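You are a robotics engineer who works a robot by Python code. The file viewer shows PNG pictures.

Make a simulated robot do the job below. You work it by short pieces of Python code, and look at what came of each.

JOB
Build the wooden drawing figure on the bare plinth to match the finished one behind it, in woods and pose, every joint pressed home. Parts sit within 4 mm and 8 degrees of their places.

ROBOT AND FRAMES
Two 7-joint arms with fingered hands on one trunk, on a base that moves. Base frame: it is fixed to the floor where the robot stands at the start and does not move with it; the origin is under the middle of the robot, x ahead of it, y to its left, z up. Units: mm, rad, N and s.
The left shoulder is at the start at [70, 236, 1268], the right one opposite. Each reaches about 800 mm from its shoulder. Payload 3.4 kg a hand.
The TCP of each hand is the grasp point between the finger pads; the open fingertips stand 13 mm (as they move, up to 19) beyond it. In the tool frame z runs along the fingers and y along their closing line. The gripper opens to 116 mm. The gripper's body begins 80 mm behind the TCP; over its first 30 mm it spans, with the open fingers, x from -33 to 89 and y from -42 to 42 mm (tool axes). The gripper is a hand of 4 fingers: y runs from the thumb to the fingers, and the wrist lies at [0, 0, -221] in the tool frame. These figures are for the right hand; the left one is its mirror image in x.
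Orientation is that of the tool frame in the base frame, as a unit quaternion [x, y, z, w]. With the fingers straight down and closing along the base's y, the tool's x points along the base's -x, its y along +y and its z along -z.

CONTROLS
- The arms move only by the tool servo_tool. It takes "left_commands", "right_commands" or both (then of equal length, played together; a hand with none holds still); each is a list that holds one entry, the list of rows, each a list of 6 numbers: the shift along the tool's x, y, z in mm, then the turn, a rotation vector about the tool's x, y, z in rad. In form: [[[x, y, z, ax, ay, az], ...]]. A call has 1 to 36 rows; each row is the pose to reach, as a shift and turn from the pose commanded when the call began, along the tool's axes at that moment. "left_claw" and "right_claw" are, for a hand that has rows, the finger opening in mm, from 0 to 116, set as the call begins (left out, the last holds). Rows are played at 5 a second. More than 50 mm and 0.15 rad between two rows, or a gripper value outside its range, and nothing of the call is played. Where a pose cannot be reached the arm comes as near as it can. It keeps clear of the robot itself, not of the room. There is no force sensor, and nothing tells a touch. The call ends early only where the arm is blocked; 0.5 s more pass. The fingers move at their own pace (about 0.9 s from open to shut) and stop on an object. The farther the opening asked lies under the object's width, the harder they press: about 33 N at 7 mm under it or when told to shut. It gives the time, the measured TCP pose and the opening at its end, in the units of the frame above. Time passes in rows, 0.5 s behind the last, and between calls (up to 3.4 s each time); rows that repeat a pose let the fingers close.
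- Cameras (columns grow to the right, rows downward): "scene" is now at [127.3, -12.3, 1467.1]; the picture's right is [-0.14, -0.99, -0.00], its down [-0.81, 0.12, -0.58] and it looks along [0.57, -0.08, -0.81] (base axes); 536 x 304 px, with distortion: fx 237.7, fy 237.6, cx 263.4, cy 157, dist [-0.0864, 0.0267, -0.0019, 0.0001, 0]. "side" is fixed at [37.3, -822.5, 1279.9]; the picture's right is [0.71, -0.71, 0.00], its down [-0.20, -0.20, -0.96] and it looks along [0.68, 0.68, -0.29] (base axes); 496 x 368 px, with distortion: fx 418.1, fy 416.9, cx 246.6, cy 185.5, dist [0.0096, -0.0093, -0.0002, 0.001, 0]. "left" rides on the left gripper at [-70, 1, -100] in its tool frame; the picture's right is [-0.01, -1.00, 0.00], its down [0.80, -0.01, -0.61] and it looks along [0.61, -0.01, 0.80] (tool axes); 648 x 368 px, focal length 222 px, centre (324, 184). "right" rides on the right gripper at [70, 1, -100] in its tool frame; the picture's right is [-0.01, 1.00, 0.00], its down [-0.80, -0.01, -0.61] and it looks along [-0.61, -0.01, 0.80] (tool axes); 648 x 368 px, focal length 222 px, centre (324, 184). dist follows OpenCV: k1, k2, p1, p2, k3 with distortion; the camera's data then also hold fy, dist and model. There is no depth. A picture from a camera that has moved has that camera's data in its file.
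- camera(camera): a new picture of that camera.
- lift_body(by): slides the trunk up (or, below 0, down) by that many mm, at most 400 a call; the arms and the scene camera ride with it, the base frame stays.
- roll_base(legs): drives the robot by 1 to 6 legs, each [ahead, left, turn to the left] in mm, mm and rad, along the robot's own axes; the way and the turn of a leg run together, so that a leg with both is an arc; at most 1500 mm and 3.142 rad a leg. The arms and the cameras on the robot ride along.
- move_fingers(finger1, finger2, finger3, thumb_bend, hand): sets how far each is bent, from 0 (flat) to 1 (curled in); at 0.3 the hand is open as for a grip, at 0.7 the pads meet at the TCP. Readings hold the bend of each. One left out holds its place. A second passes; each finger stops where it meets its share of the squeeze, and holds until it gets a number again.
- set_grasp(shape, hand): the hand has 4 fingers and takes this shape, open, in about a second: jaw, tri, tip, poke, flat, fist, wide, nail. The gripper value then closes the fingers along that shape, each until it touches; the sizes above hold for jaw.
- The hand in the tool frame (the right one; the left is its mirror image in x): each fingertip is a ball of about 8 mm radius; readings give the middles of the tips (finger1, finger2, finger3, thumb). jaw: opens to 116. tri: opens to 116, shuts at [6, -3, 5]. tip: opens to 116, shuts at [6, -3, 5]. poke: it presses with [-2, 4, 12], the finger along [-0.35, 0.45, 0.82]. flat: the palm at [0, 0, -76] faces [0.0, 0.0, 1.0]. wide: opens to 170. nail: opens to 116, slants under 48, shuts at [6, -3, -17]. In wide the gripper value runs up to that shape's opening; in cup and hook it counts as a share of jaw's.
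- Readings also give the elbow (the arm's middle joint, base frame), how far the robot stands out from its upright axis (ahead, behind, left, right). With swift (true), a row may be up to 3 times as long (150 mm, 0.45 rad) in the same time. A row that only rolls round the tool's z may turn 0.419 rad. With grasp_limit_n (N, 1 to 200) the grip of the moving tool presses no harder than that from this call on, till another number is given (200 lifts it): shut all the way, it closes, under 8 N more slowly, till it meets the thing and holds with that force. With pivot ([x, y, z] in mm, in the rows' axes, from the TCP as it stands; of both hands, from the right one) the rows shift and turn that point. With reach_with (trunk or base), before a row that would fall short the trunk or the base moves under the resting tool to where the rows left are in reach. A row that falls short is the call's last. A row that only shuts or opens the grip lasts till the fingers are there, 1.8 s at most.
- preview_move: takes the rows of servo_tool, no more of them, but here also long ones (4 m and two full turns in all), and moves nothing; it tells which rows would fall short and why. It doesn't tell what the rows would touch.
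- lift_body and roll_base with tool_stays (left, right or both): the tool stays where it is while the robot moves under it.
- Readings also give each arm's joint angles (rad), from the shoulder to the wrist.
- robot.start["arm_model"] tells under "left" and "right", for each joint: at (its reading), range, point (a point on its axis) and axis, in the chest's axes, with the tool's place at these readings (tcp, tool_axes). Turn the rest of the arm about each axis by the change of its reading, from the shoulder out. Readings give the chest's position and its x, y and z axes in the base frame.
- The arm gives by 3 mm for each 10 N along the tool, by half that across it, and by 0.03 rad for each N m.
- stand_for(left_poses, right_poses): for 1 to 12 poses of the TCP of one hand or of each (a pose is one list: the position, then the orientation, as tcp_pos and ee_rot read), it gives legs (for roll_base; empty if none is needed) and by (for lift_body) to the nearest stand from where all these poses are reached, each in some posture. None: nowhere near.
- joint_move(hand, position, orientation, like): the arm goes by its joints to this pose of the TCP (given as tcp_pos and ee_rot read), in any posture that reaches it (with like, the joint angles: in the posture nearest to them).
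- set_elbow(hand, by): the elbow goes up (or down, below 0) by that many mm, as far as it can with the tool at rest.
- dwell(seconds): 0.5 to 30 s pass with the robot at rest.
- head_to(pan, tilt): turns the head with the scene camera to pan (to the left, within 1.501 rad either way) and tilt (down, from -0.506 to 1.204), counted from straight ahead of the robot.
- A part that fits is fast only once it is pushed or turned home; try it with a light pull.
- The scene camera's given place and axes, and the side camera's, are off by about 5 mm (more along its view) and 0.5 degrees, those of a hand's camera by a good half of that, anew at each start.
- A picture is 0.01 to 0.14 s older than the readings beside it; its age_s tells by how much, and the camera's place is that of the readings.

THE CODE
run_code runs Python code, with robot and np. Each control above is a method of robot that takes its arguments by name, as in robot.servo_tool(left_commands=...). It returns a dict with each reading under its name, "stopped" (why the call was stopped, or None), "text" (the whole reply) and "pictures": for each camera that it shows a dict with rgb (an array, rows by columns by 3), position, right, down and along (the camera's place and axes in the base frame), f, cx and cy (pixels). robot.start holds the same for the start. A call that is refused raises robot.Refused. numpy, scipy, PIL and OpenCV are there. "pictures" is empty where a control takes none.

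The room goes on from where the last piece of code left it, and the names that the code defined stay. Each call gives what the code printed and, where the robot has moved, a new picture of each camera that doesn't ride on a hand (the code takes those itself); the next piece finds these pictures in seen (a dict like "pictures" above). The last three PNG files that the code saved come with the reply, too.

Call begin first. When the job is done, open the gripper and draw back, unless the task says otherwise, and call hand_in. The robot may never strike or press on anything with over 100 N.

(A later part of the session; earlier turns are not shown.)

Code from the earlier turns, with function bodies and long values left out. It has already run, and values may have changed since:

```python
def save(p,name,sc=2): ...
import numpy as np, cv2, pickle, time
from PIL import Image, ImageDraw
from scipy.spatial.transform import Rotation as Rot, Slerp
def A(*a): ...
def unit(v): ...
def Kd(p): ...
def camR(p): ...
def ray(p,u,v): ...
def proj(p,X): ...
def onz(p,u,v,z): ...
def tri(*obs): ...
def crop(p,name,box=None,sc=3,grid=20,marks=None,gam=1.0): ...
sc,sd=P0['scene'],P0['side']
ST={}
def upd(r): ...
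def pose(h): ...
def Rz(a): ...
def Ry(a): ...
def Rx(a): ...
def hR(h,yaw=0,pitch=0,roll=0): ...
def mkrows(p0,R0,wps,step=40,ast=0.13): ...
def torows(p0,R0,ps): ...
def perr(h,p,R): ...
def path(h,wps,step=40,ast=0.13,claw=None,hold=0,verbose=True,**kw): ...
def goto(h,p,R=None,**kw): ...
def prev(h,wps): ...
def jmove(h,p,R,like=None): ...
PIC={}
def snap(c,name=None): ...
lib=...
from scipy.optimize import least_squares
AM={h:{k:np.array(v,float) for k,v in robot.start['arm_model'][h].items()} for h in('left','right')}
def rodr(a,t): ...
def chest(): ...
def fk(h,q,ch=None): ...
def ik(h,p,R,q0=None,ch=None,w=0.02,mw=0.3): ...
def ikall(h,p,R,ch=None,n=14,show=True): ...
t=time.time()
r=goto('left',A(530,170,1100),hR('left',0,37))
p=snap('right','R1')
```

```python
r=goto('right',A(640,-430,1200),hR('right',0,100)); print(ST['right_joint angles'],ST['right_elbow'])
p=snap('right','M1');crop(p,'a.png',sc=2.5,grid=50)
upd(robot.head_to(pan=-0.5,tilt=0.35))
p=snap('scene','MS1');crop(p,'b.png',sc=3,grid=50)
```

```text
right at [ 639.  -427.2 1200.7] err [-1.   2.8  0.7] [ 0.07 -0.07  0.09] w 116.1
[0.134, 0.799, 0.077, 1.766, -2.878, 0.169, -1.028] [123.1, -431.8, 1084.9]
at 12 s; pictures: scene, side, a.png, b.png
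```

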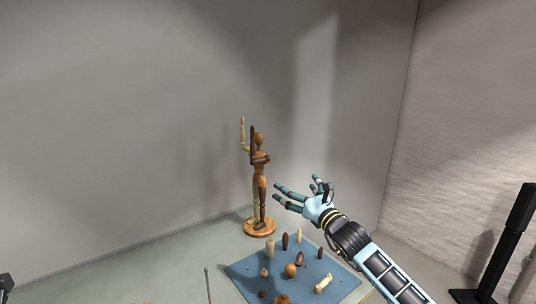

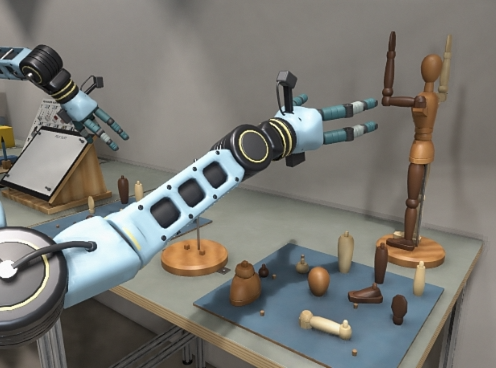

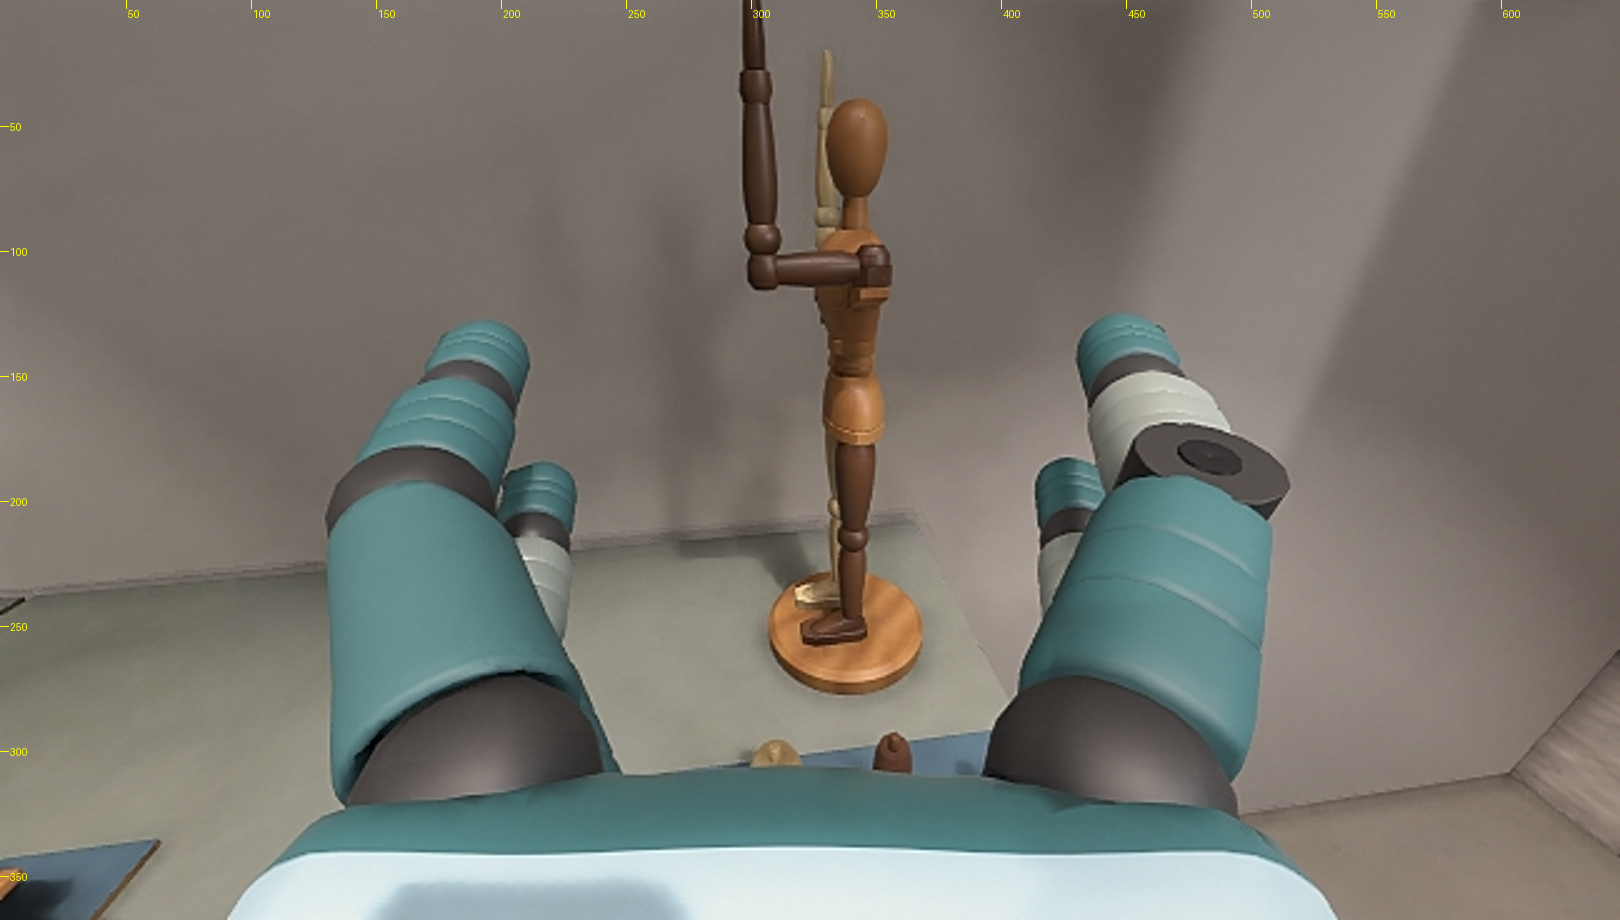

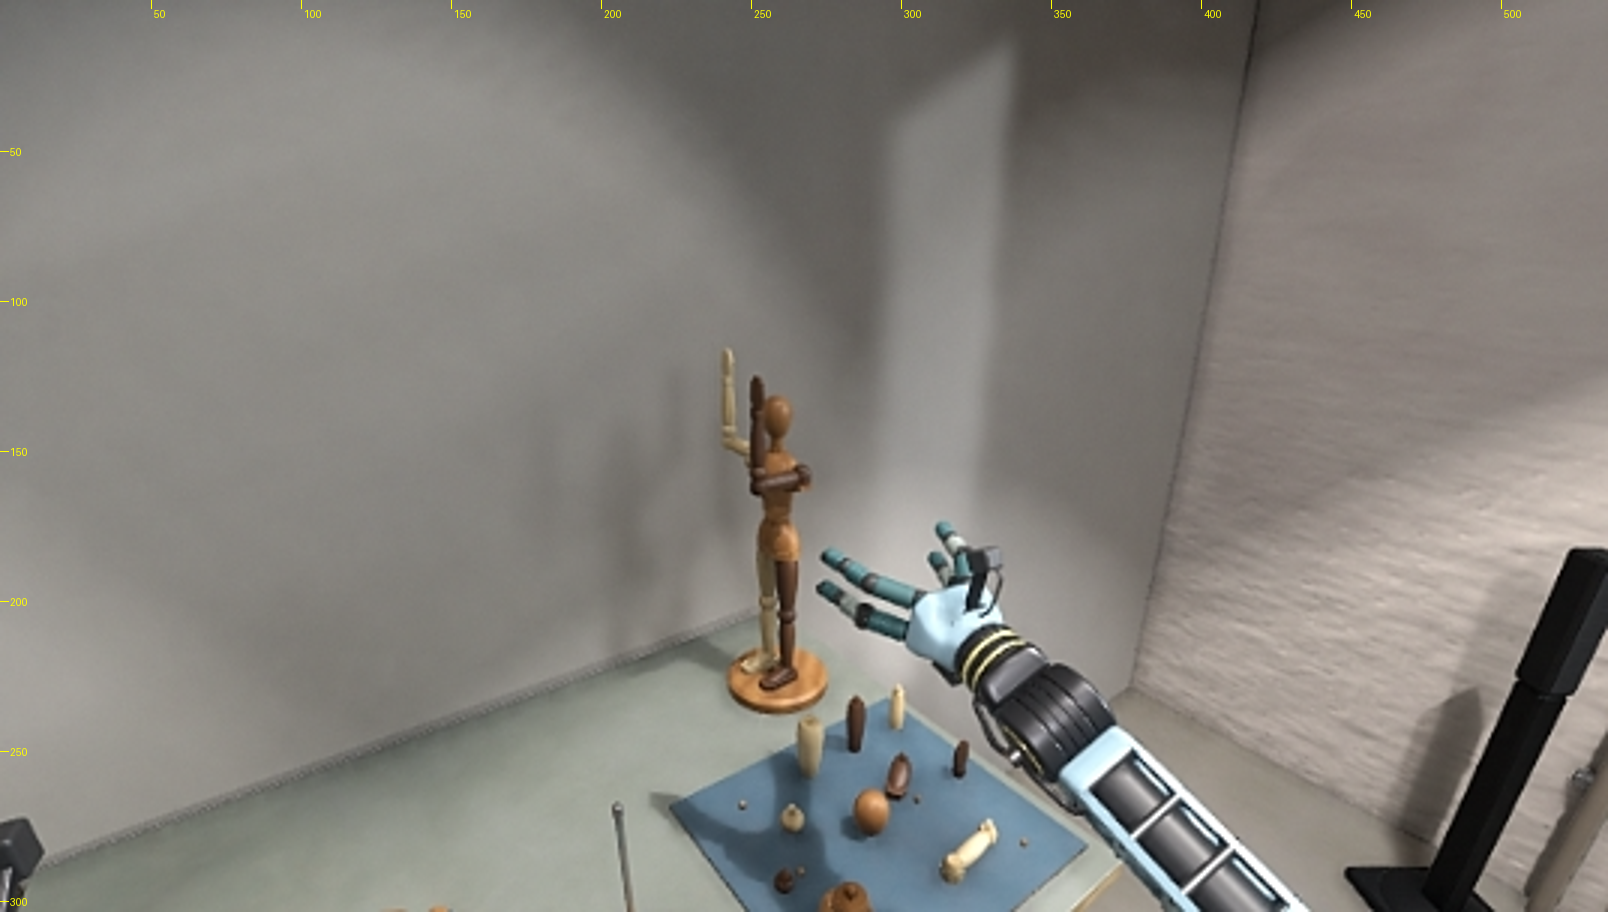

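```python
lib=r'''
ZT=848.
def handsph(h,w=116,shape='jaw'):
    s=[];y=w/2+8
    for sx in(-19,19):
        for sy in(-1,1):
            b=A(sx,sy*28,-82);t=A(sx,sy*y,5);k=A(sx,sy*(max(y,25)*0.5+28),-38)
            for a in np.linspace(0,1,4): s.append([*(b+(k-b)*a),13])
            for a in np.linspace(.25,1,4): s.append([*(k+(t-k)*a),8+3*(1-a)])
    for x in(-16,16):
        for yy in(-25,0,25):
            for z in(-95,-120): s.append([x,yy,z,20])
    s+=[[-38,0,-100,16],[-38,0,-120,16],[72,0,-105,24],[50,0,-115,14],[65,0,-140,14]]
    s+=[[0,0,z,42] for z in(-150,-175)]+[[0,0,-221,58]]
    s=np.array(s,float)
    if h=='left': s[:,0]*=-1
    return s
OBS={'rod':(573,-132,1082,5),'model':(905,-450,1330,45),'modelarmD':(830,-410,1400,50),'modelarmL':(1020,-420,1400,50),'modelplinth':(905,-450,872,75),'easel':(560,480,1060,110)}
def clear(h,p,R,w=116,q=None,obs=None,skip=(),ch=None):
    s=handsph(h,w); C=s[:,:3]@R.T+p; r=s[:,3]
    if q is not None:
        J=fk(h,q,ch)[2]; C=np.r_[C,[J[5]+(J[3]-J[5])*a for a in np.linspace(0,1,7)]]; r=np.r_[r,[52,50,50,52,55,60,72]]
    out={}
    ontab=(C[:,0]-411)*0.991+(C[:,1]+26)*0.131>-30-r
    if ontab.any(): out['table']=float((C[ontab,2]-r[ontab]-ZT).min())
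    for k,(x,y,zt,rad) in (obs or OBS).items():
        if k in skip: continue
        dh=np.hypot(C[:,0]-x,C[:,1]-y)-rad; dz=C[:,2]-zt
        d=np.where((dh>0)&(dz>0),np.hypot(dh,dz),np.maximum(dh,dz))-r
        out[k]=float(d.min())
    return out
def pathclear(h,wps,w=116,skip=(),q0=None,start=None,show=True):
    p0,R0=start or pose(h); q=A(ST[h+'_joint angles']) if q0 is None else q0; best={};emax=0;mm=9
    for p,R in mkrows(p0,R0,wps,30,0.2):
        q,e,mg=ik(h,p,R,q,w=0.3); emax=max(emax,e);mm=min(mm,mg)
        for k,v in clear(h,p,R,w,q,skip=skip).items(): best[k]=min(best.get(k,1e9),v)
    b=sorted(best.items(),key=lambda kv:kv[1])[:4]
    if show: print('clear',[(k,round(v)) for k,v in b],'ikerr %.1f margin %.2f'%(emax,mm),'q',q)
    return b[0][1],emax,q
CAMT={'right':A(70,1,-100),'left':A(-70,1,-100)}
def lookpose(h,target,dist,yaw,pitch,roll=0,up=0):
    """tool pose whose camera axis (tilted 'up' deg toward the picture top) passes through target at dist"""
    R=hR(h,yaw,pitch,roll); sg=1 if h=='right' else -1
    a=np.radians(37.4-up); d=A(-sg*np.sin(a),0,np.cos(a))
    return A(target)-R@d*dist-R@CAMT[h],R
'''
open('lib4.py','w').write(lib); exec(lib)
PARTS0={ # name:(pic,u,v of base, top z, radius)
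'thighD':('L1',226,105,955,17),'shinL':('L1',272,99,945,14),'foreD':('L1',318,93,930,11),'chest':('L1',384,88,955,60),
'handL':('L1',236,176,910,15),'footL':('L1',312,147,885,32),'elbowL':('L1',397,167,880,12),'uarmD':('L1',294,219,885,50),'neck':('L1',377,223,885,10),'kneeD':('L1',410,224,882,14),
'pelvis':('R1',271,198,925,42),'elbowD':('R1',256,152,880,12),'kneeL':('R1',281,114,882,14),'head':('R1',323,138,910,22),'thighL':('R1',315,76,955,17),'shinD':('R1',356,70,945,14),'foreL':('R1',398,64,930,11),'footD':('R1',364,114,885,32),'handD':('R1',407,127,910,15),'uarmL':('R1',365,188,885,50)}
for k,(n,u,v,zt,rad) in PARTS0.items():
    X=onz(PIC[n],u,v,858); OBS[k]=(X[0],X[1],zt,rad); print(k,X)
PEGS=[onz(PIC['L1'],u,v,855) for u,v in[(260.5,248.5),(281.5,170.5),(328.5,163.5),(391,155.5),(366.5,234.5)]]+[onz(PIC['R1'],u,v,855) for u,v in[(258.5,83),(267.5,147.5),(366,133.5),(308.5,210.5),(403.5,196.5)]]
print(np.array(PEGS))
upd(robot.head_to(pan=-0.143,tilt=0.949))
c=A(590,-420,855)
calR=[lookpose('right',c,d,y,pt,ro,up) for d,y,pt,ro,up in[(300,0,65,0,10),(290,35,55,0,10),(290,60,35,0,10),(280,20,15,0,10),(280,-20,20,0,10),(290,-40,45,0,10),(270,0,37,0,10)]]
pathclear('right',[(A(540,-430,1150),hR('right',0,70))]+calR)
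for p,R in calR: print(p)
```

```text
thighD [650.41 329.28 858.  ]
shinL [660.68 254.48 858.  ]
foreD [670.97 179.63 858.  ]
chest [679.87  72.1  858.  ]
handL [534.94 312.55 858.  ]
footL [583.01 188.88 858.  ]
elbowL [551.28  49.86 858.  ]
uarmD [465.28 217.59 858.  ]
neck [459.53  81.86 858.  ]
kneeD [458.2   27.82 858.  ]
pelvis [ 528.68 -323.29  858.  ]
elbowD [ 610.55 -297.61  858.  ]
kneeL [ 677.24 -342.73  858.  ]
head [ 634.09 -416.65  858.  ]
thighL [ 743.46 -403.55  858.  ]
shinD [ 753.13 -475.95  858.  ]
foreL [ 762.76 -549.93  858.  ]
footD [ 675.63 -489.45  858.  ]
handD [ 651.92 -565.11  858.  ]
uarmL [ 544.9  -490.23  858.  ]
[[ 415.8   272.92  855.  ]
 [ 544.54  238.98  855.  ]
 [ 556.54  161.73  855.  ]
 [ 570.37   58.9   855.  ]
 [ 439.9    98.31  855.  ]
 [ 733.66 -302.64  855.  ]
 [ 618.78 -317.34  855.  ]
 [ 641.88 -493.28  855.  ]
 [ 505.48 -389.47  855.  ]
 [ 529.01 -559.28  855.  ]]
clear [('pelvis', 43), ('uarmL', 79), ('head', 96), ('handD', 100)] ikerr 0.1 margin 0.04 q [ 0.46  1.36 -0.62  1.81 -2.07  0.87 -1.1 ]
[ 468.   -419.    986.98]
[ 513.58 -472.29  997.3 ]
[ 569.97 -452.7  1020.39]
[ 606.94 -412.77 1013.76]
[ 594.56 -420.59 1014.76]
[ 539.72 -376.51 1011.22]
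[ 549.25 -419.    999.23]
at 13 s; pictures: scene, side
```

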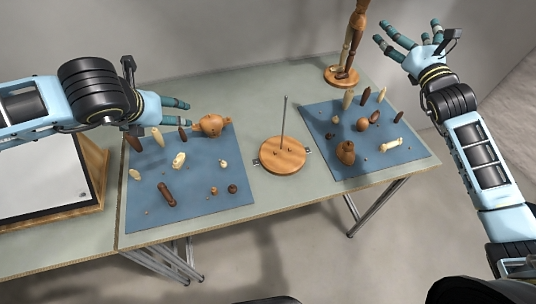

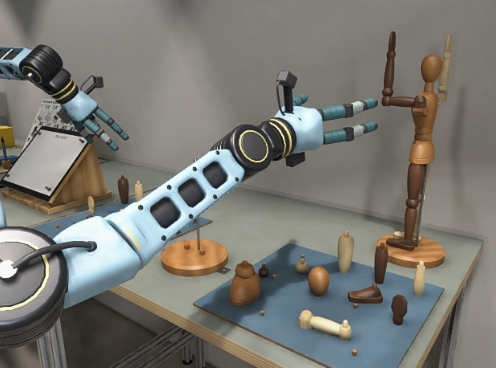

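```python
goto('right',A(540,-430,1200),hR('right',0,70))
upd(robot.set_grasp(shape='wide',hand='right')); upd(robot.set_grasp(shape='wide',hand='left'))
print(ST['right_fingertips'],ST['right_width'])
upd(robot.lift_body(by=-60)); print(pose('left')[0],pose('right')[0],ST['chest position'])
calR=[(p+A(0,0,10),R) for p,R in calR]
pathclear('right',calR,w=175)
ims=[]
for i,(p,R) in enumerate(calR):
    r=goto('right',p,R,hold=1)
    if r['stopped']: break
    ims.append(snap('right','cR%d'%i)['rgb'])
def sheet(ims,name,cols=2,sc=1):
    h=max(i.shape[0] for i in ims);w=max(i.shape[1] for i in ims);rows=-(-len(ims)//cols)
    S=np.zeros((rows*h,cols*w,3),np.uint8)
    for k,i in enumerate(ims): S[k//cols*h:k//cols*h+i.shape[0],k%cols*w:k%cols*w+i.shape[1]]=i
    im=Image.fromarray(S); im=im.resize((int(im.width*sc),int(im.height*sc)),Image.BICUBIC); im.save(name)
sheet(ims,'a.png',2,1.2)
```

```text
right at [ 540.7 -433.4 1199.1] err [ 0.7 -3.4 -0.9] [-0.07  0.11  0.09] w 116.1
[[18.5, 93.7, -12.9], [-19.8, 93.7, -13.0], [-18.4, -93.7, -12.6], [18.5, -93.2, -12.8]] 170.2
[ 529.2  171.4 1039.6] [ 540.7 -433.5 1138.9] [1.7, -1.4, 1209.4]
clear [('pelvis', 49), ('uarmL', 90), ('handD', 94), ('shinD', 104)] ikerr 0.1 margin 0.18 q [ 0.72  1.43 -0.72  1.85 -1.94  1.   -1.12]
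right at [ 469.5 -419.2  997.3] err [ 1.5  -0.2   0.32] [-0.29 -0.19 -0.18] w 170.2
right at [ 512.4 -473.3 1005.9] err [-1.18 -1.01 -1.4 ] [0.12 0.29 0.42] w 170.2
right at [ 568.9 -452.  1030.7] err [-1.07  0.7   0.31] [ 0.36  0.01 -0.03] w 170.2
right at [ 608.1 -410.9 1023.8] err [1.16 1.87 0.04] [-0.4  -0.13 -0.07] w 170.2
right at [ 593.8 -422.5 1024.6] err [-0.76 -1.91 -0.16] [0.04 0.11 0.  ] w 170.2
right at [ 539.7 -376.5 1020.8] err [-0.02  0.01 -0.42] [ 0.1  -0.25 -0.19] w 170.2
right at [ 550.9 -419.  1009.6] err [1.65 0.   0.37] [-0.07  0.17  0.22] w 170.2
at 31 s; pictures: scene, side, a.png
```

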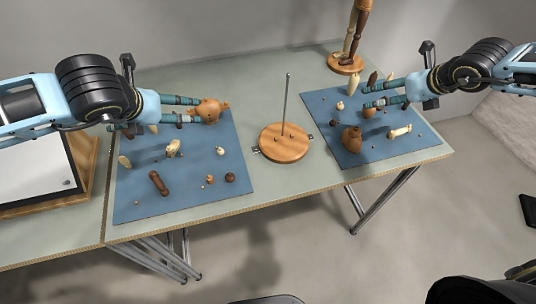

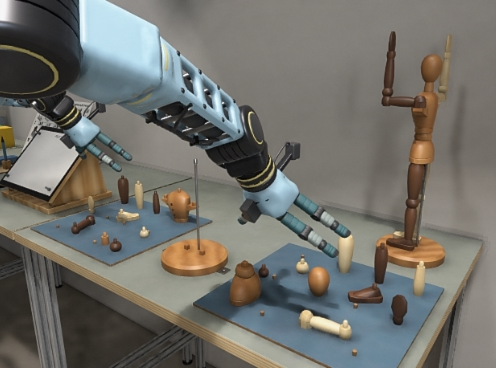

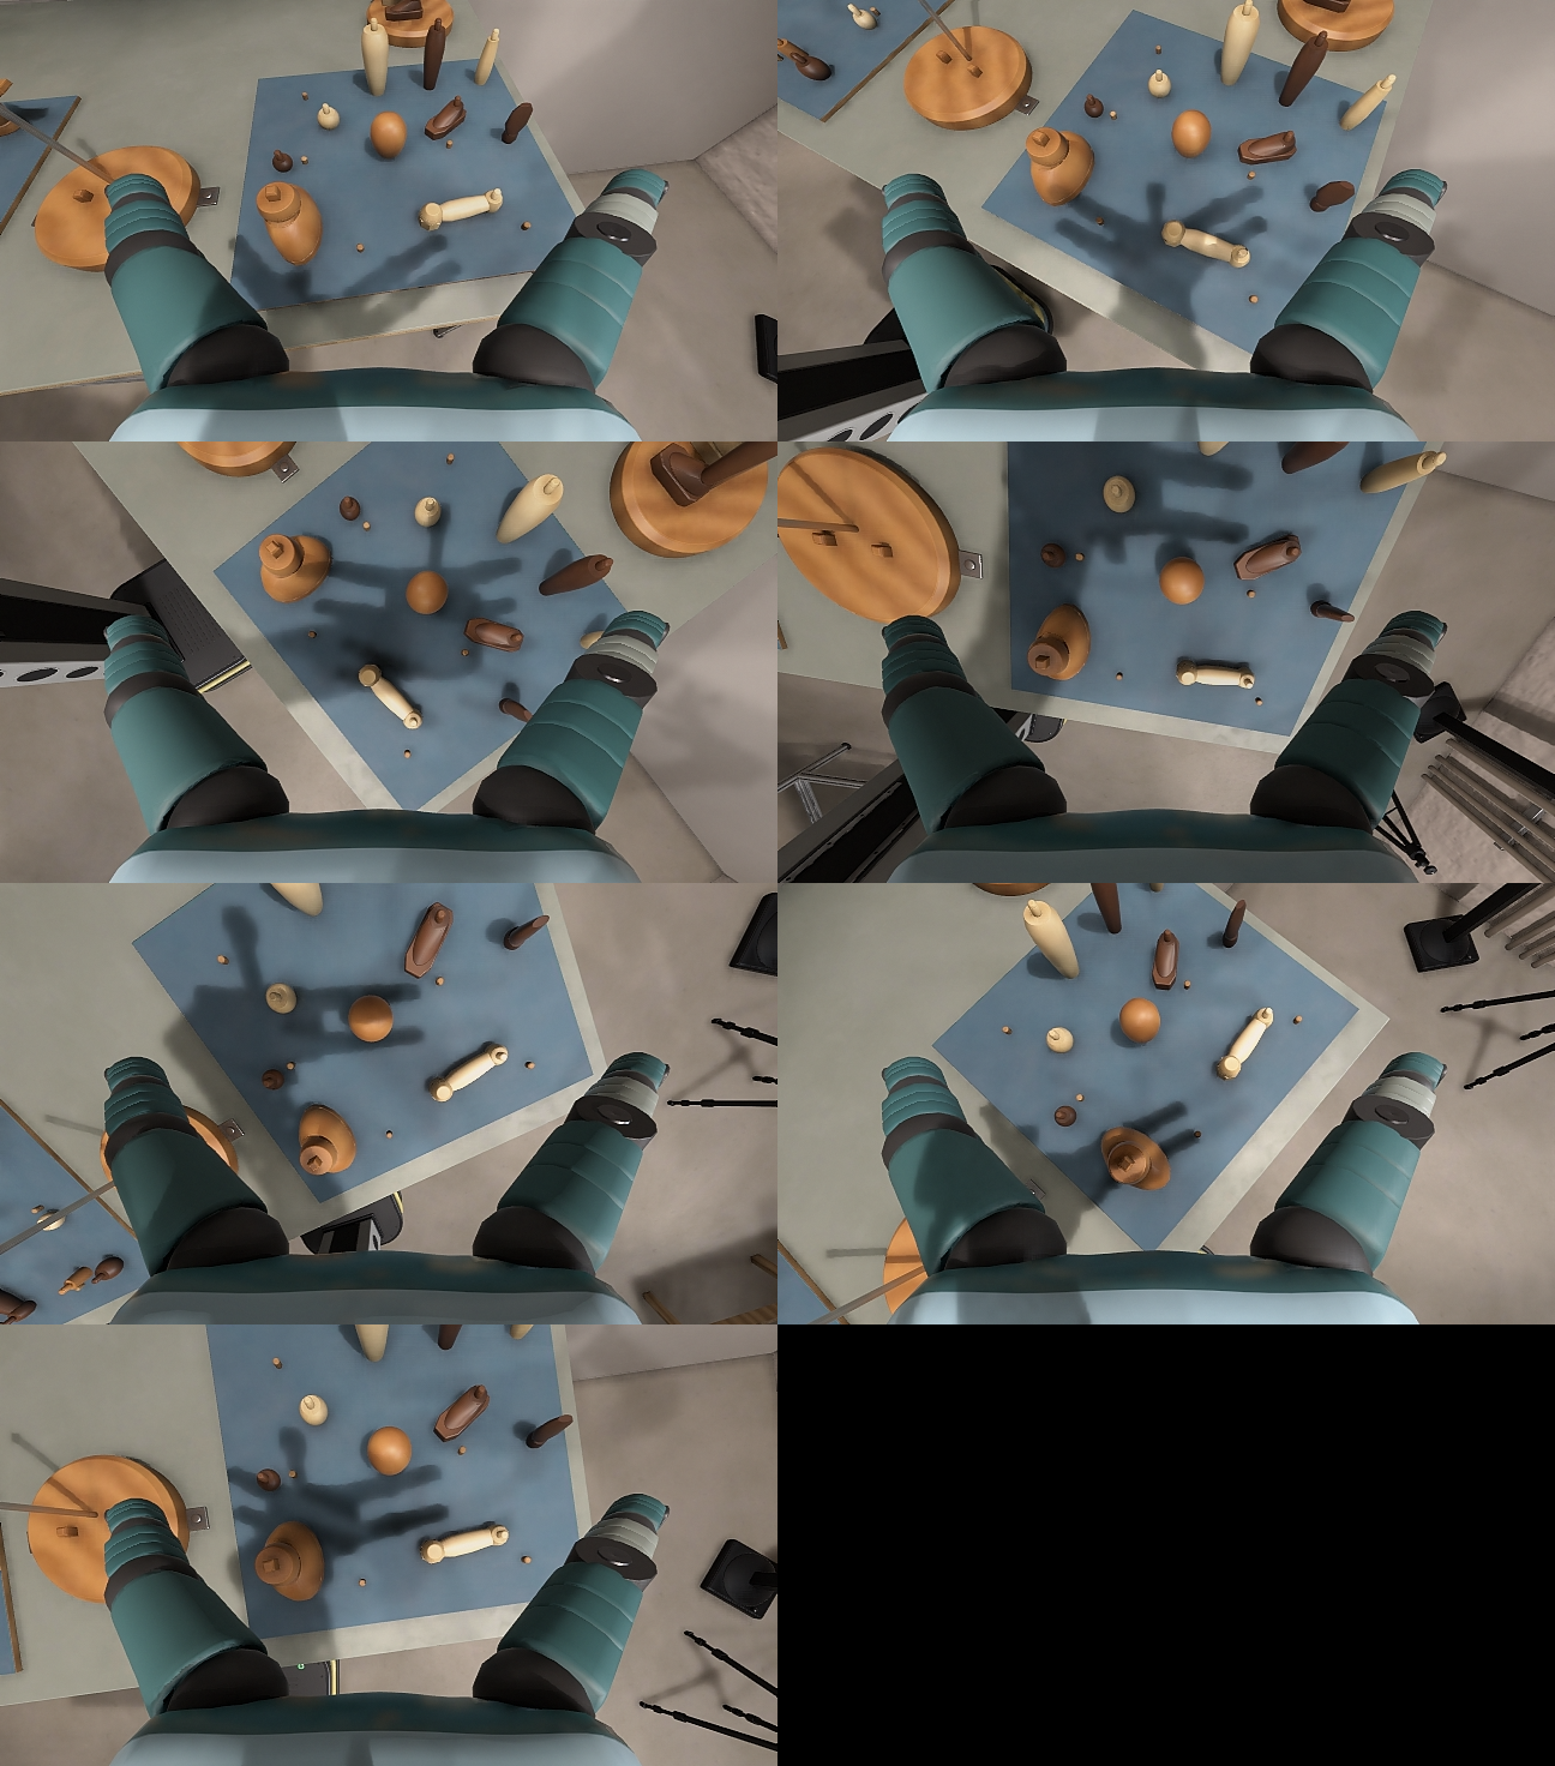

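```python
goto('right',A(540,-430,1130),hR('right',0,50))
c=A(530,170,855)
calL=[lookpose('left',c,d,y,pt,ro,up) for d,y,pt,ro,up in[(300,0,37,0,5),(310,-10,60,0,10),(310,-35,55,0,10),(300,-60,35,0,10),(300,-20,15,0,10),(300,15,20,0,10),(305,30,45,0,10)]]
c_,e_,q_=pathclear('left',calL,w=175)
for p,R in calL: print(p)
ims=[]
if c_>30:
  for i,(p,R) in enumerate(calL):
    r=goto('left',p,R,hold=1)
    if r['stopped']: break
    ims.append(snap('left','cL%d'%i)['rgb'])
  sheet(ims,'a.png',2,1.2)
```

```text
right at [ 540.9 -435.2 1132.2] err [ 0.9 -5.2  2.2] [0.06 0.05 0.15] w 170.2
clear [('easel', 64), ('handL', 82), ('chest', 83), ('shinL', 85)] ikerr 55.3 margin 0.00 q [ 1.39  0.57 -1.48  2.17 -2.43  2.01  0.35]
[ 510.22  169.   1032.04]
[ 416.16  189.06 1005.54]
[ 445.99  227.6  1015.02]
[ 509.3   203.85 1030.3 ]
[ 550.98  161.3  1033.29]
[ 537.08  170.86 1034.59]
[ 469.    133.63 1025.52]
left at [ 511.7  170.2 1031.2] err [ 1.48  1.2  -0.84] [-0.43 -0.3  -0.15] w 169.9
left at [ 464.5  178.8 1018.5] err [ 48.34 -10.26  12.96] [ 1.15 11.58  5.14] w 169.9
left at [ 465.7  180.3 1018.8] err [ 19.71 -47.3    3.78] [ 1.93  6.31 29.11] w 169.9
left at [ 509.   203.1 1028.9] err [-0.3  -0.75 -1.4 ] [-0.24  0.15 -0.15] w 169.9
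left at [ 553.2  161.  1033.3] err [ 2.22 -0.3   0.01] [ 0.29 -0.11  0.05] w 169.9
left at [ 536.   169.5 1033.7] err [-1.08 -1.36 -0.89] [-0.16 -0.12 -0.09] w 169.9
left at [ 467.8  135.2 1023.6] err [-1.2   1.57 -1.92] [-0.09  0.18  0.09] w 169.9
at 42 s; pictures: scene, side, a.png
```

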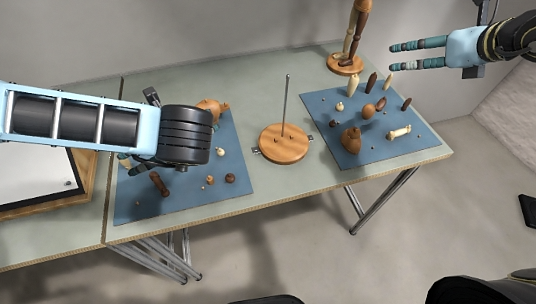

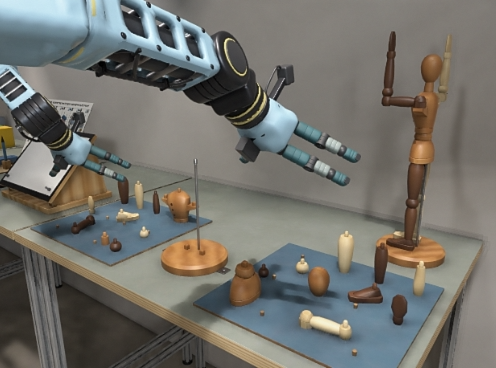

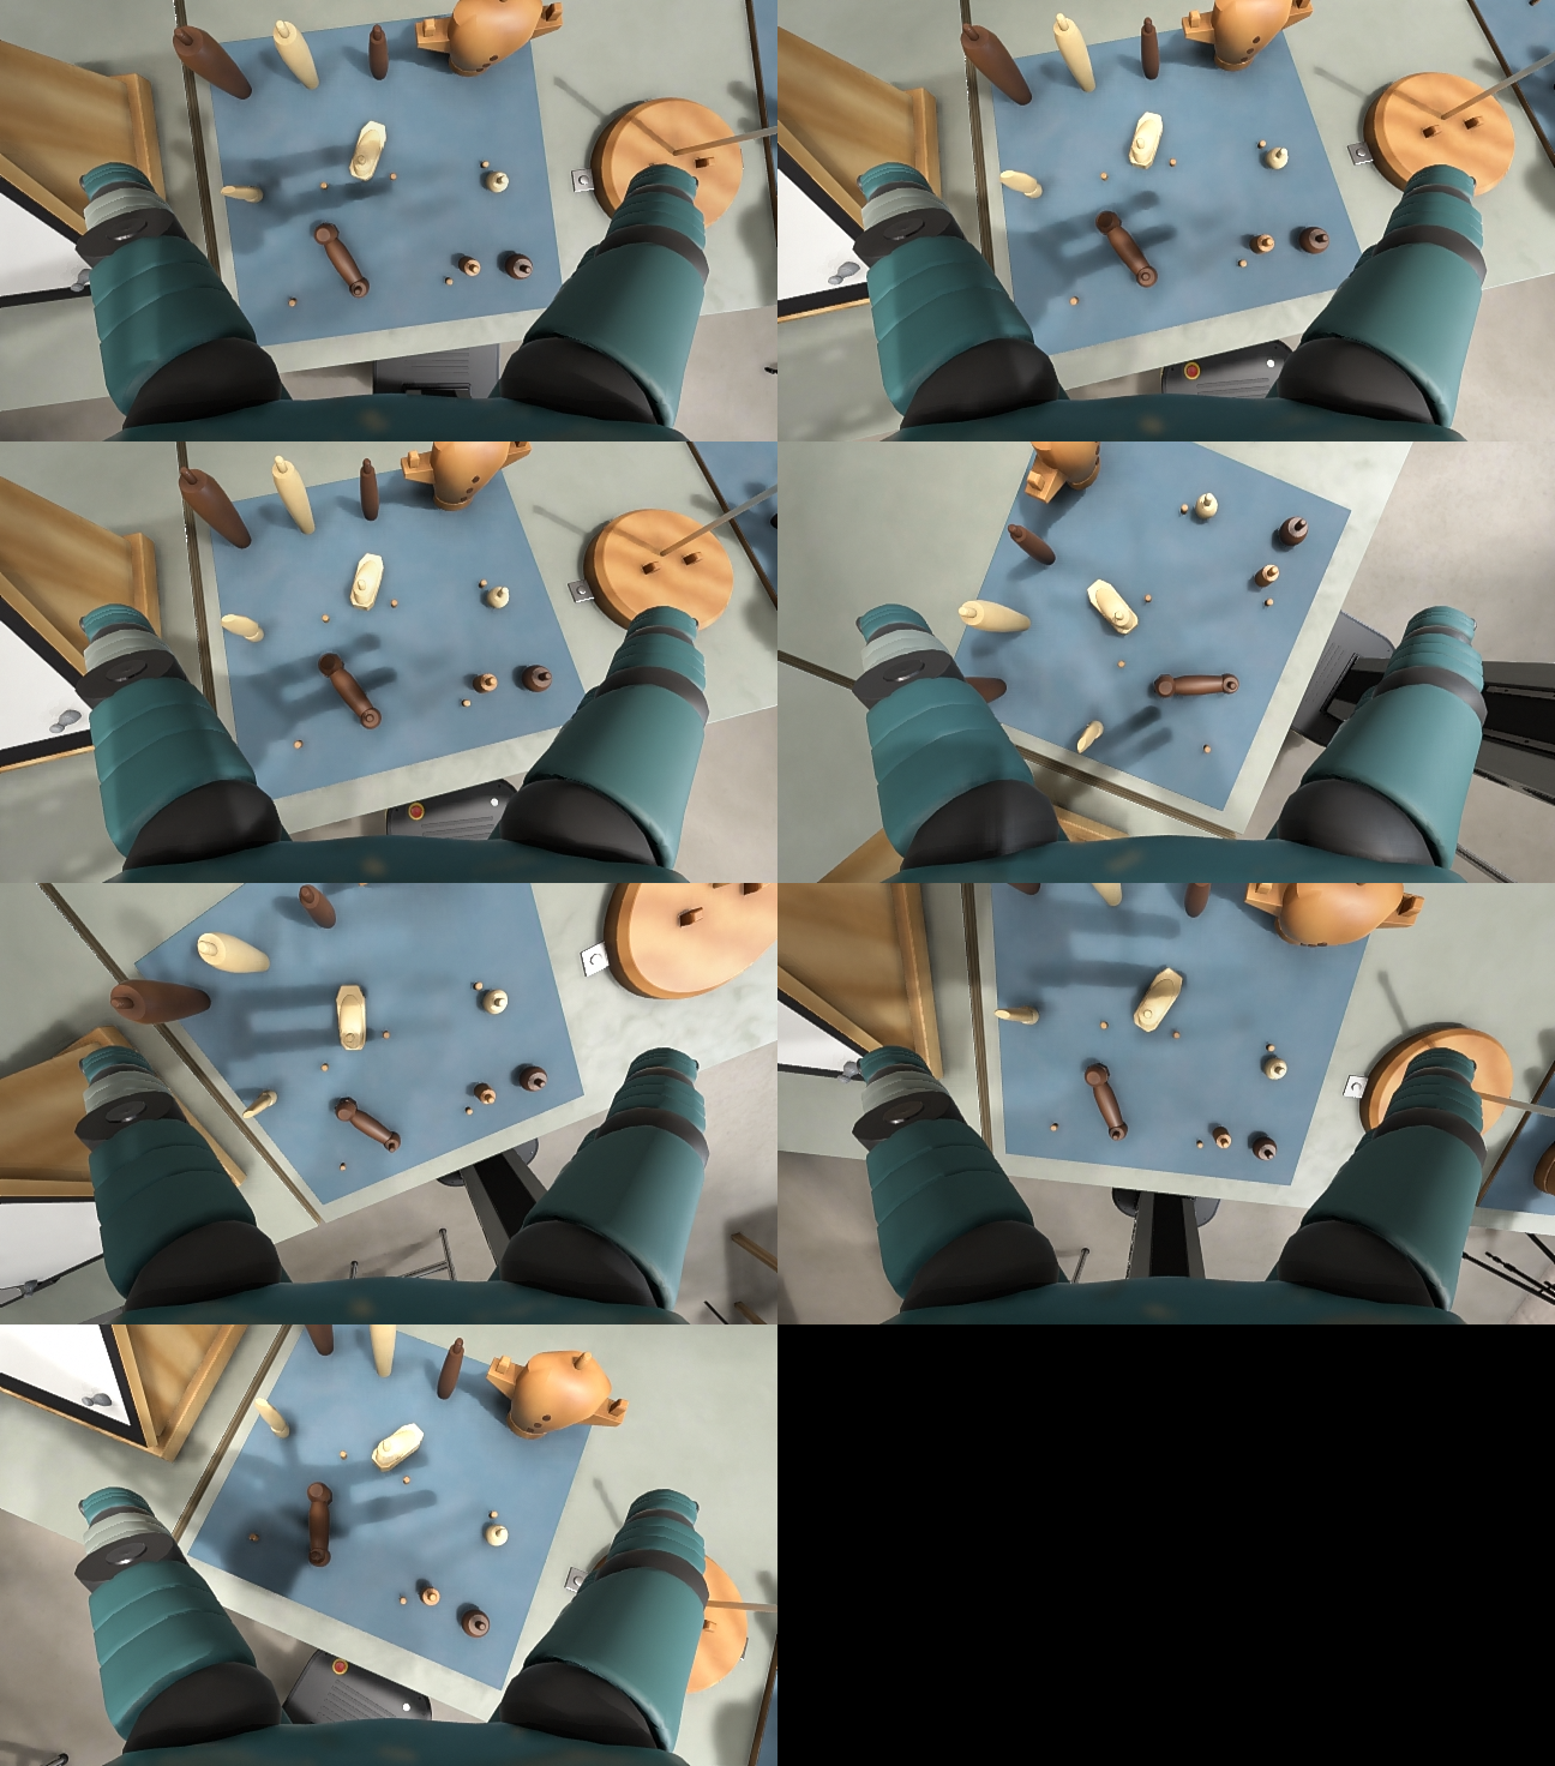

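```python
def blob(p,uv,rad=7):
    im=p['rgb'].astype(float); u,v=uv
    for it in range(3):
        u0,v0=int(round(u)),int(round(v))
        if u0<rad+1 or v0<rad+1 or u0>646-rad or v0>366-rad: return None
        w=im[v0-rad:v0+rad+1,u0-rad:u0+rad+1]
        c=(w[...,0]-w[...,2])/(w[...,0]+w[...,2]+10)
        yy,xx=np.mgrid[-rad:rad+1,-rad:rad+1]
        bg=np.median(c); 
        if bg>-0.08: return None
        m=np.clip((c-bg-0.06)/0.25,0,1)
        n,lab=cv2.connectedComponents((m>0).astype(np.uint8))
        if n<2: return None
        ds=[np.hypot(xx[lab==k].mean(),yy[lab==k].mean())+(50 if m[lab==k].sum()<5 else 0) for k in range(1,n)]
        k=1+int(np.argmin(ds)); m=m*(lab==k)
        u,v=u0+(m*xx).sum()/m.sum(),v0+(m*yy).sum()/m.sum()
    if m[0].sum()+m[-1].sum()+m[:,0].sum()+m[:,-1].sum()>0.5 or m.sum()<5: return None
    return u,v,m.sum()
obs={'left':[],'right':[]}
for n,p in PIC.items():
    if not(n[:2] in('cL','cR') or n in('L1','R1')): continue
    h='left' if 'L' in n else 'right'
    for j,X in enumerate(PEGS):
        if (j<5)!=(h=='left'): continue
        uv=proj(p,X)[0]; b=blob(p,uv)
        if b and np.hypot(b[0]-uv[0],b[1]-uv[1])<7: obs[h].append((n,j,b[0],b[1]))
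print({h:len(o) for h,o in obs.items()})
def nominal(p):
    t,R=p['tcp']; return R.T@(p['position']-t), R.T@camR(p)
for n in['L1','cL1','cL4','R1','cR2','cR4']: t,R=nominal(PIC[n]); print(n,t,Rot.from_matrix(R).as_rotvec(degrees=True),PIC[n]['f'])
def withcal(p,x):
    q=dict(p); C=camR(p); q['position']=p['position']+C@x[:3]; C=C@Rot.from_rotvec(np.radians(x[3:6])).as_matrix()
    q['right'],q['down'],q['along']=C.T; q['cx']=p['cx']-0.5;q['cy']=p['cy']-0.5
    return q
for h in obs:
    js=sorted({o[1] for o in obs[h]})
    def f(x):
        P={j:x[6+3*i:9+3*i] for i,j in enumerate(js)}
        return np.r_[np.concatenate([proj(withcal(PIC[n],x),P[j])[0]-(u,v) for n,j,u,v in obs[h]])/0.3,x[:3]/3,x[3:6]/0.4]
    s=least_squares(f,np.r_[np.zeros(6),np.concatenate([PEGS[j] for j in js])],loss='soft_l1')
    cov=np.linalg.inv(s.jac.T@s.jac)
    print(h,s.x[:6],'+-',np.sqrt(np.diag(cov))[:6],'rms',np.sqrt(np.mean((s.fun[:-6]*.3)**2))); print(s.x[6:].reshape(-1,3))
    res=s.fun[:-6].reshape(-1,2)*.3
    for n in sorted({o[0] for o in obs[h]}): print(n,np.mean([r for r,o in zip(res,obs[h]) if o[0]==n],0),np.std([r for r,o in zip(res,obs[h]) if o[0]==n],0))
```

```text
{'left': 40, 'right': 39}
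L1 [ -68.97   -0.8  -100.91] [-29.13  29.34 -87.02] 221.5
cL1 [-70.28   0.4  -98.71] [-29.16  29.31 -86.94] 221.5
cL4 [-69.05   0.08 -99.1 ] [-29.19  29.41 -86.94] 221.5
R1 [ 69.2   -0.9  -98.72] [-29.22 -29.39  87.11] 221.5
cR2 [  69.62   -1.07 -101.17] [-29.27 -29.52  87.02] 221.5
cR4 [  69.98   -0.21 -101.45] [-29.08 -29.31  86.96] 221.5
left [ 1.88 -0.58  6.11 -0.1  -0.49  1.  ] +- [1.   1.14 1.66 0.19 0.17 0.31] rms 0.3182854888482465
[[420.1  272.27 861.4 ]
 [545.44 236.89 861.63]
 [554.35 162.4  861.87]
 [565.97  63.47 862.41]
 [440.73 103.52 862.43]]
L1 [-0.14  0.01] [0.07 0.08]
cL0 [-0.11  0.03] [0.27 0.19]
cL1 [-0.04 -0.1 ] [0.04 0.1 ]
cL2 [ 0.2  -0.75] [0.07 0.07]
cL3 [0.03 0.29] [0.06 0.12]
cL4 [ 0.26 -0.11] [0.2  0.22]
cL5 [-0.43 -0.04] [0.38 0.2 ]
cL6 [0.06 0.38] [0.18 0.11]
right [ 1.78 -1.21 -1.45  0.12  0.09  0.33] +- [0.88 0.98 1.86 0.15 0.12 0.41] rms 0.5480688529095755
[[ 732.52 -307.67  862.16]
 [ 619.77 -321.92  860.89]
 [ 642.09 -495.59  861.03]
 [ 507.83 -391.99  861.09]
 [ 529.42 -560.33  861.56]]
R1 [-0.04  0.16] [0.12 0.1 ]
cR0 [-0.27 -0.14] [0.06 0.09]
cR1 [-0.03  0.32] [0.13 0.19]
cR2 [ 1.32 -0.38] [0.17 0.08]
cR3 [-0.61  1.11] [0.14 0.17]
cR4 [ 0.01 -0.81] [0.32 0.38]
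cR5 [ 0.06 -0.12] [0.15 0.12]
cR6 [0.11 0.3 ] [0.12 0.26]
at 42 s; pictures: none, as the robot has not moved
```

```python
NOM={}
for h,key in(('left','L'),('right','R')):
    ns=[n for n in PIC if n[:2]=='c'+key or n==key+'1']
    T=np.array([nominal(PIC[n])[0] for n in ns]); Rm=Rot.from_matrix([nominal(PIC[n])[1] for n in ns])
    NOM[h]=(T.mean(0),Rm.mean().as_matrix()); print(h,T.mean(0),T.std(0),np.degrees((Rm*Rm.mean().inv()).as_rotvec().std(0)))
def blend(p,h,a,b):
    t,R=p['tcp']; q=dict(p); q['position']=(1-a)*p['position']+a*(t+R@NOM[h][0])
    C=camR(p); C2=R@NOM[h][1]; C=C@Rot.from_rotvec(b*Rot.from_matrix(C.T@C2).as_rotvec()).as_matrix()
    q['right'],q['down'],q['along']=C.T; return q
for h in obs:
  js=sorted({o[1] for o in obs[h]})
  for a,b in[(0,0),(.5,0),(1,0),(0,.5),(0,1),(.5,.5),(1,1)]:
    PP={n:blend(PIC[n],h,a,b) for n in {o[0] for o in obs[h]}}
    def f(x):
        P={j:x[6+3*i:9+3*i] for i,j in enumerate(js)}; W={n:withcal(p,x) for n,p in PP.items()}
        return np.r_[np.concatenate([proj(W[n],P[j])[0]-(u,v) for n,j,u,v in obs[h]])/0.5,x[:3]/3,x[3:6]/0.4]
    s=least_squares(f,np.r_[np.zeros(6),np.concatenate([PEGS[j] for j in js])])
    print(h,a,b,s.x[:6],'rms %.3f'%np.sqrt(np.mean((s.fun[:-6]*.5)**2)),s.x[8::3].mean())
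```

```text
left [-70.19   0.41 -99.73] [1.02 0.95 1.15] [0.05 0.09 0.03]
right [  69.8    -0.35 -100.24] [0.38 0.75 0.97] [0.08 0.11 0.04]
left 0 0 [ 1.8  -0.26  4.57 -0.07 -0.42  0.56] rms 0.328 861.8007970230186
left 0.5 0 [ 1.45 -0.38  1.19 -0.22 -0.34  0.09] rms 0.254 860.8701111288499
left 1 0 [ 1.13 -0.37 -2.71 -0.37 -0.27 -0.37] rms 0.429 859.8770366236106
left 0 0.5 [ 1.59  0.07  4.9   0.02 -0.42  0.61] rms 0.294 861.748601147726
left 0 1 [ 1.39  0.44  5.12  0.11 -0.42  0.66] rms 0.315 861.6935753812622
left 0.5 0.5 [ 1.23 -0.03  1.46 -0.14 -0.34  0.14] rms 0.255 860.8154642474725
left 1 1 [ 0.67  0.36 -2.39 -0.19 -0.26 -0.26] rms 0.508 859.7621469620168
right 0 0 [ 1.7  -0.39 -1.58  0.19  0.13  0.28] rms 0.526 861.1202920177857
right 0.5 0 [ 1.8  -0.07 -1.96  0.23  0.09  0.34] rms 0.401 860.9756484569176
right 1 0 [ 1.89  0.4  -2.82  0.28  0.05  0.41] rms 0.392 860.8291436071717
right 0 0.5 [ 1.69 -0.65 -2.28  0.1   0.09  0.32] rms 0.503 861.4055493171361
right 0 1 [ 1.69 -0.83 -3.19  0.03  0.05  0.35] rms 0.538 861.6949561099303
right 0.5 0.5 [ 1.8  -0.34 -2.62  0.14  0.05  0.37] rms 0.361 861.2588889217179
right 1 1 [ 1.89 -0.08 -4.3   0.12 -0.03  0.47] rms 0.373 861.39602270749
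at 42 s; pictures: none, as the robot has not moved
```

```python
goto('left',A(480,170,1120),hR('left',0,37))
ims=[]
for pan,tilt in[(-1.4,0.3),(-1.2,1.0),(1.2,0.7),(0,1.2)]:
    upd(robot.head_to(pan=pan,tilt=tilt)); ims.append(snap('scene','look%.1f'%pan)['rgb'])
sheet(ims,'a.png',2,1.5)
upd(robot.head_to(pan=-0.2,tilt=0.8)); print(ST['stands out'])
```

```text
left at [ 480.3  168.2 1122.5] err [ 0.3 -1.8  2.5] [-0.07 -0.09 -0.15] w 169.9
[556.0, 263.0, 514.0, 556.0]
at 52 s; pictures: scene, side, a.png
```

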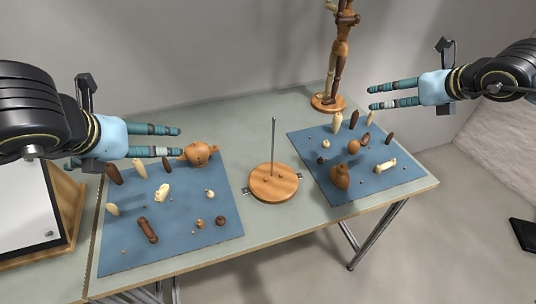

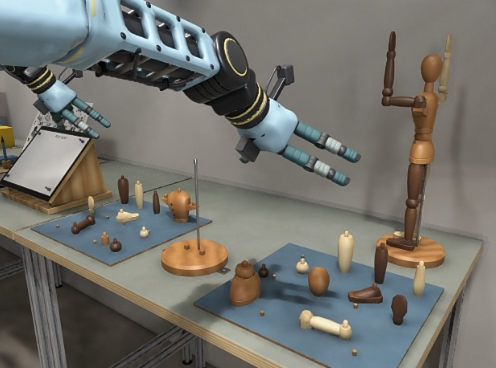

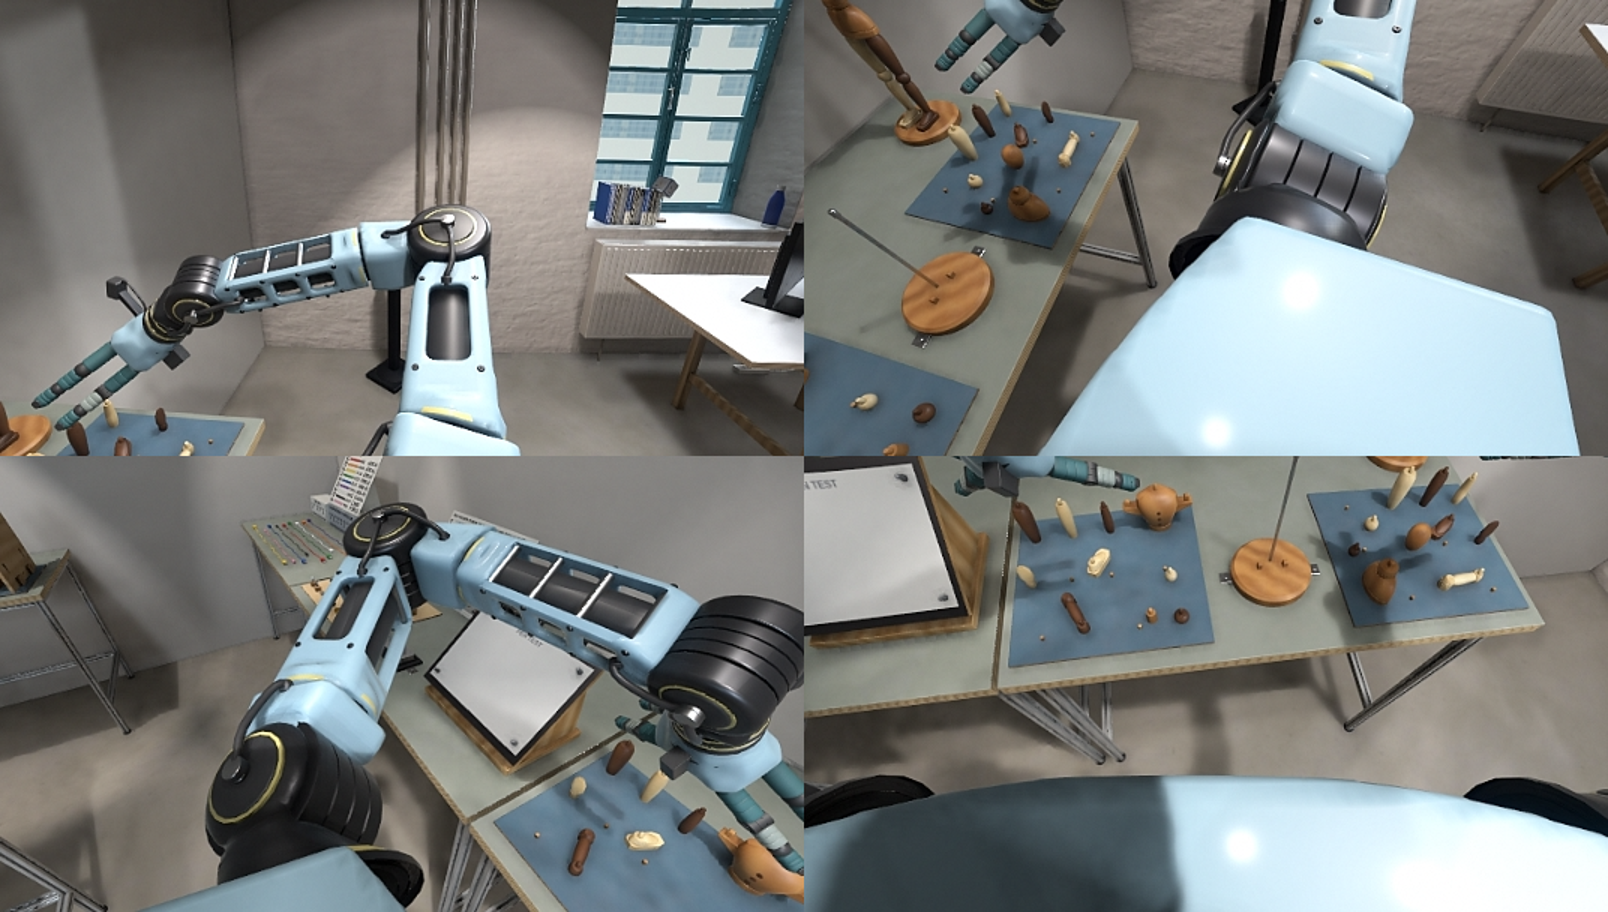

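```python
upd(robot.lift_body(by=100))
goto('right',A(480,-435,1250),hR('right',0,70))
r=upd(robot.roll_base(legs=[[0,-230,0],[130,0,0.135]])); print(r['stopped'],ST['robot x, y, heading'],pose('left')[0],pose('right')[0],ST['chest position'])
upd(robot.head_to(pan=-0.3,tilt=0.5))
sd=snap('side'); m1=PIC['M1']; ms=PIC['MS1']
print('dark elbow',tri((m1,304,107),(ms,252,162),(sd,385.5,100)))
print('dark shoulder',tri((m1,349,104),(ms,267.5,158),(sd,420,102)))
print('dark hand tip',tri((ms,252,125),(sd,393,31)))
print('light hand tip',tri((m1,330,20),(ms,242,116),(sd,449,34)))
print('light elbow',tri((m1,330,86),(ms,243,144),(sd,443,90)))
print('head',tri((m1,342,58),(ms,259,138),(sd,431.5,68)))
```

```text
right at [ 480.5 -436.1 1250.5] err [ 0.5 -1.1  0.5] [ 0.09 -0.05  0.07] w 170.2
None [130.2, -218.9, 0.135] [ 585.1   12.3 1224. ] [ 665.9 -586.  1251.4] [133.0, -221.9, 1305.6]
dark elbow (array([ 870.13, -398.63, 1201.93]), [1.59, 1.61, 1.19])
dark shoulder (array([ 878.11, -467.18, 1202.92]), [3.68, 2.22, 2.01])
dark hand tip (array([ 870.8, -401.6, 1337.6]), [0.07, 0.07])
light hand tip (array([1050.54, -441.7 , 1336.88]), [2.06, 1.09, 1.34])
light elbow (array([1051.14, -442.91, 1216.86]), [4.78, 3.24, 2.85])
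head (array([ 933.41, -459.42, 1267.32]), [3.16, 1.78, 1.85])
at 60 s; pictures: scene, side
```

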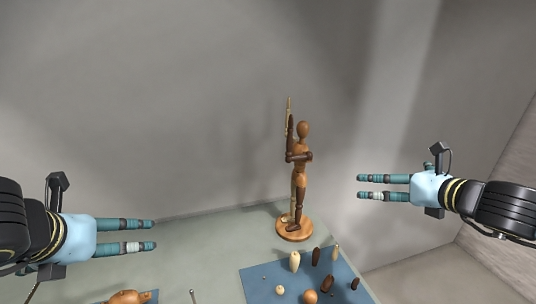

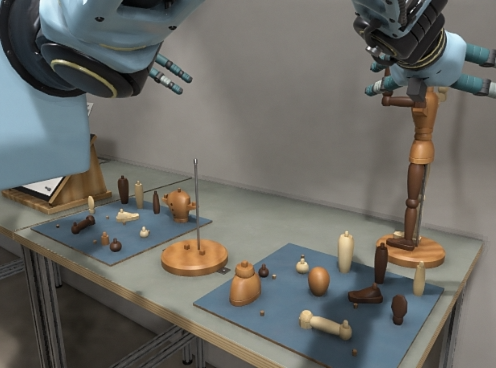

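```python
OBS['model']=(933,-459,1300,62);OBS['modelarmD']=(872,-405,1345,22);OBS['modelarmD2']=(876,-450,1220,30);OBS['modelarmL']=(1045,-443,1345,25);OBS['modelarmL2']=(1005,-450,1220,25);OBS['modelplinth']=(925,-455,872,75)
vL=[(A(790,-190,1230),hR('left',-50,105)),(A(800,-200,1120),hR('left',-50,95))]
vR=[(A(760,-480,1290),hR('right',7,100)),(A(770,-600,1270),hR('right',40,100))]
pathclear('left',[(A(680,-40,1230),hR('left',-20,70))]+vL,w=175); pathclear('right',vR,w=175)
print(prev('left',[(A(680,-40,1230),hR('left',-20,70))]+vL)); print(prev('right',vR))
```

```text
clear [('rod', 70), ('chest', 95), ('modelarmD', 168), ('thighL', 182)] ikerr 0.1 margin 0.00 q [ 1.16  0.3  -1.56  1.   -2.46 -0.47 -0.99]
clear [('modelarmD', 87), ('modelarmD2', 107), ('model', 121), ('modelarmL2', 229)] ikerr 68.3 margin 0.00 q [ 2.08  1.52 -2.34  1.4  -2.56 -0.82 -0.54]
every row is in reach
left fingertips at the last pose, as now bent (base frame): [[863.0, -128.0, 1139.0], [865.0, -130.0, 1102.0], [721.0, -251.0, 1101.0], [719.0, -249.0, 1139.0]]
right hand would fall short: row 1, 2 (row 1: joint 3, 5 at its end (1 is at the shoulder); short by 60.0 mm and 0.227 rad; another posture of the arm reaches the last pose; with reach_with the robot looks for a place from which the rows are in reach)
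right fingertips at the last pose, as now bent (base frame): [[818.0, -685.0, 1287.0], [824.0, -680.0, 1250.0], [703.0, -534.0, 1250.0], [698.0, -539.0, 1287.0]]
at 60 s; pictures: scene, side
```

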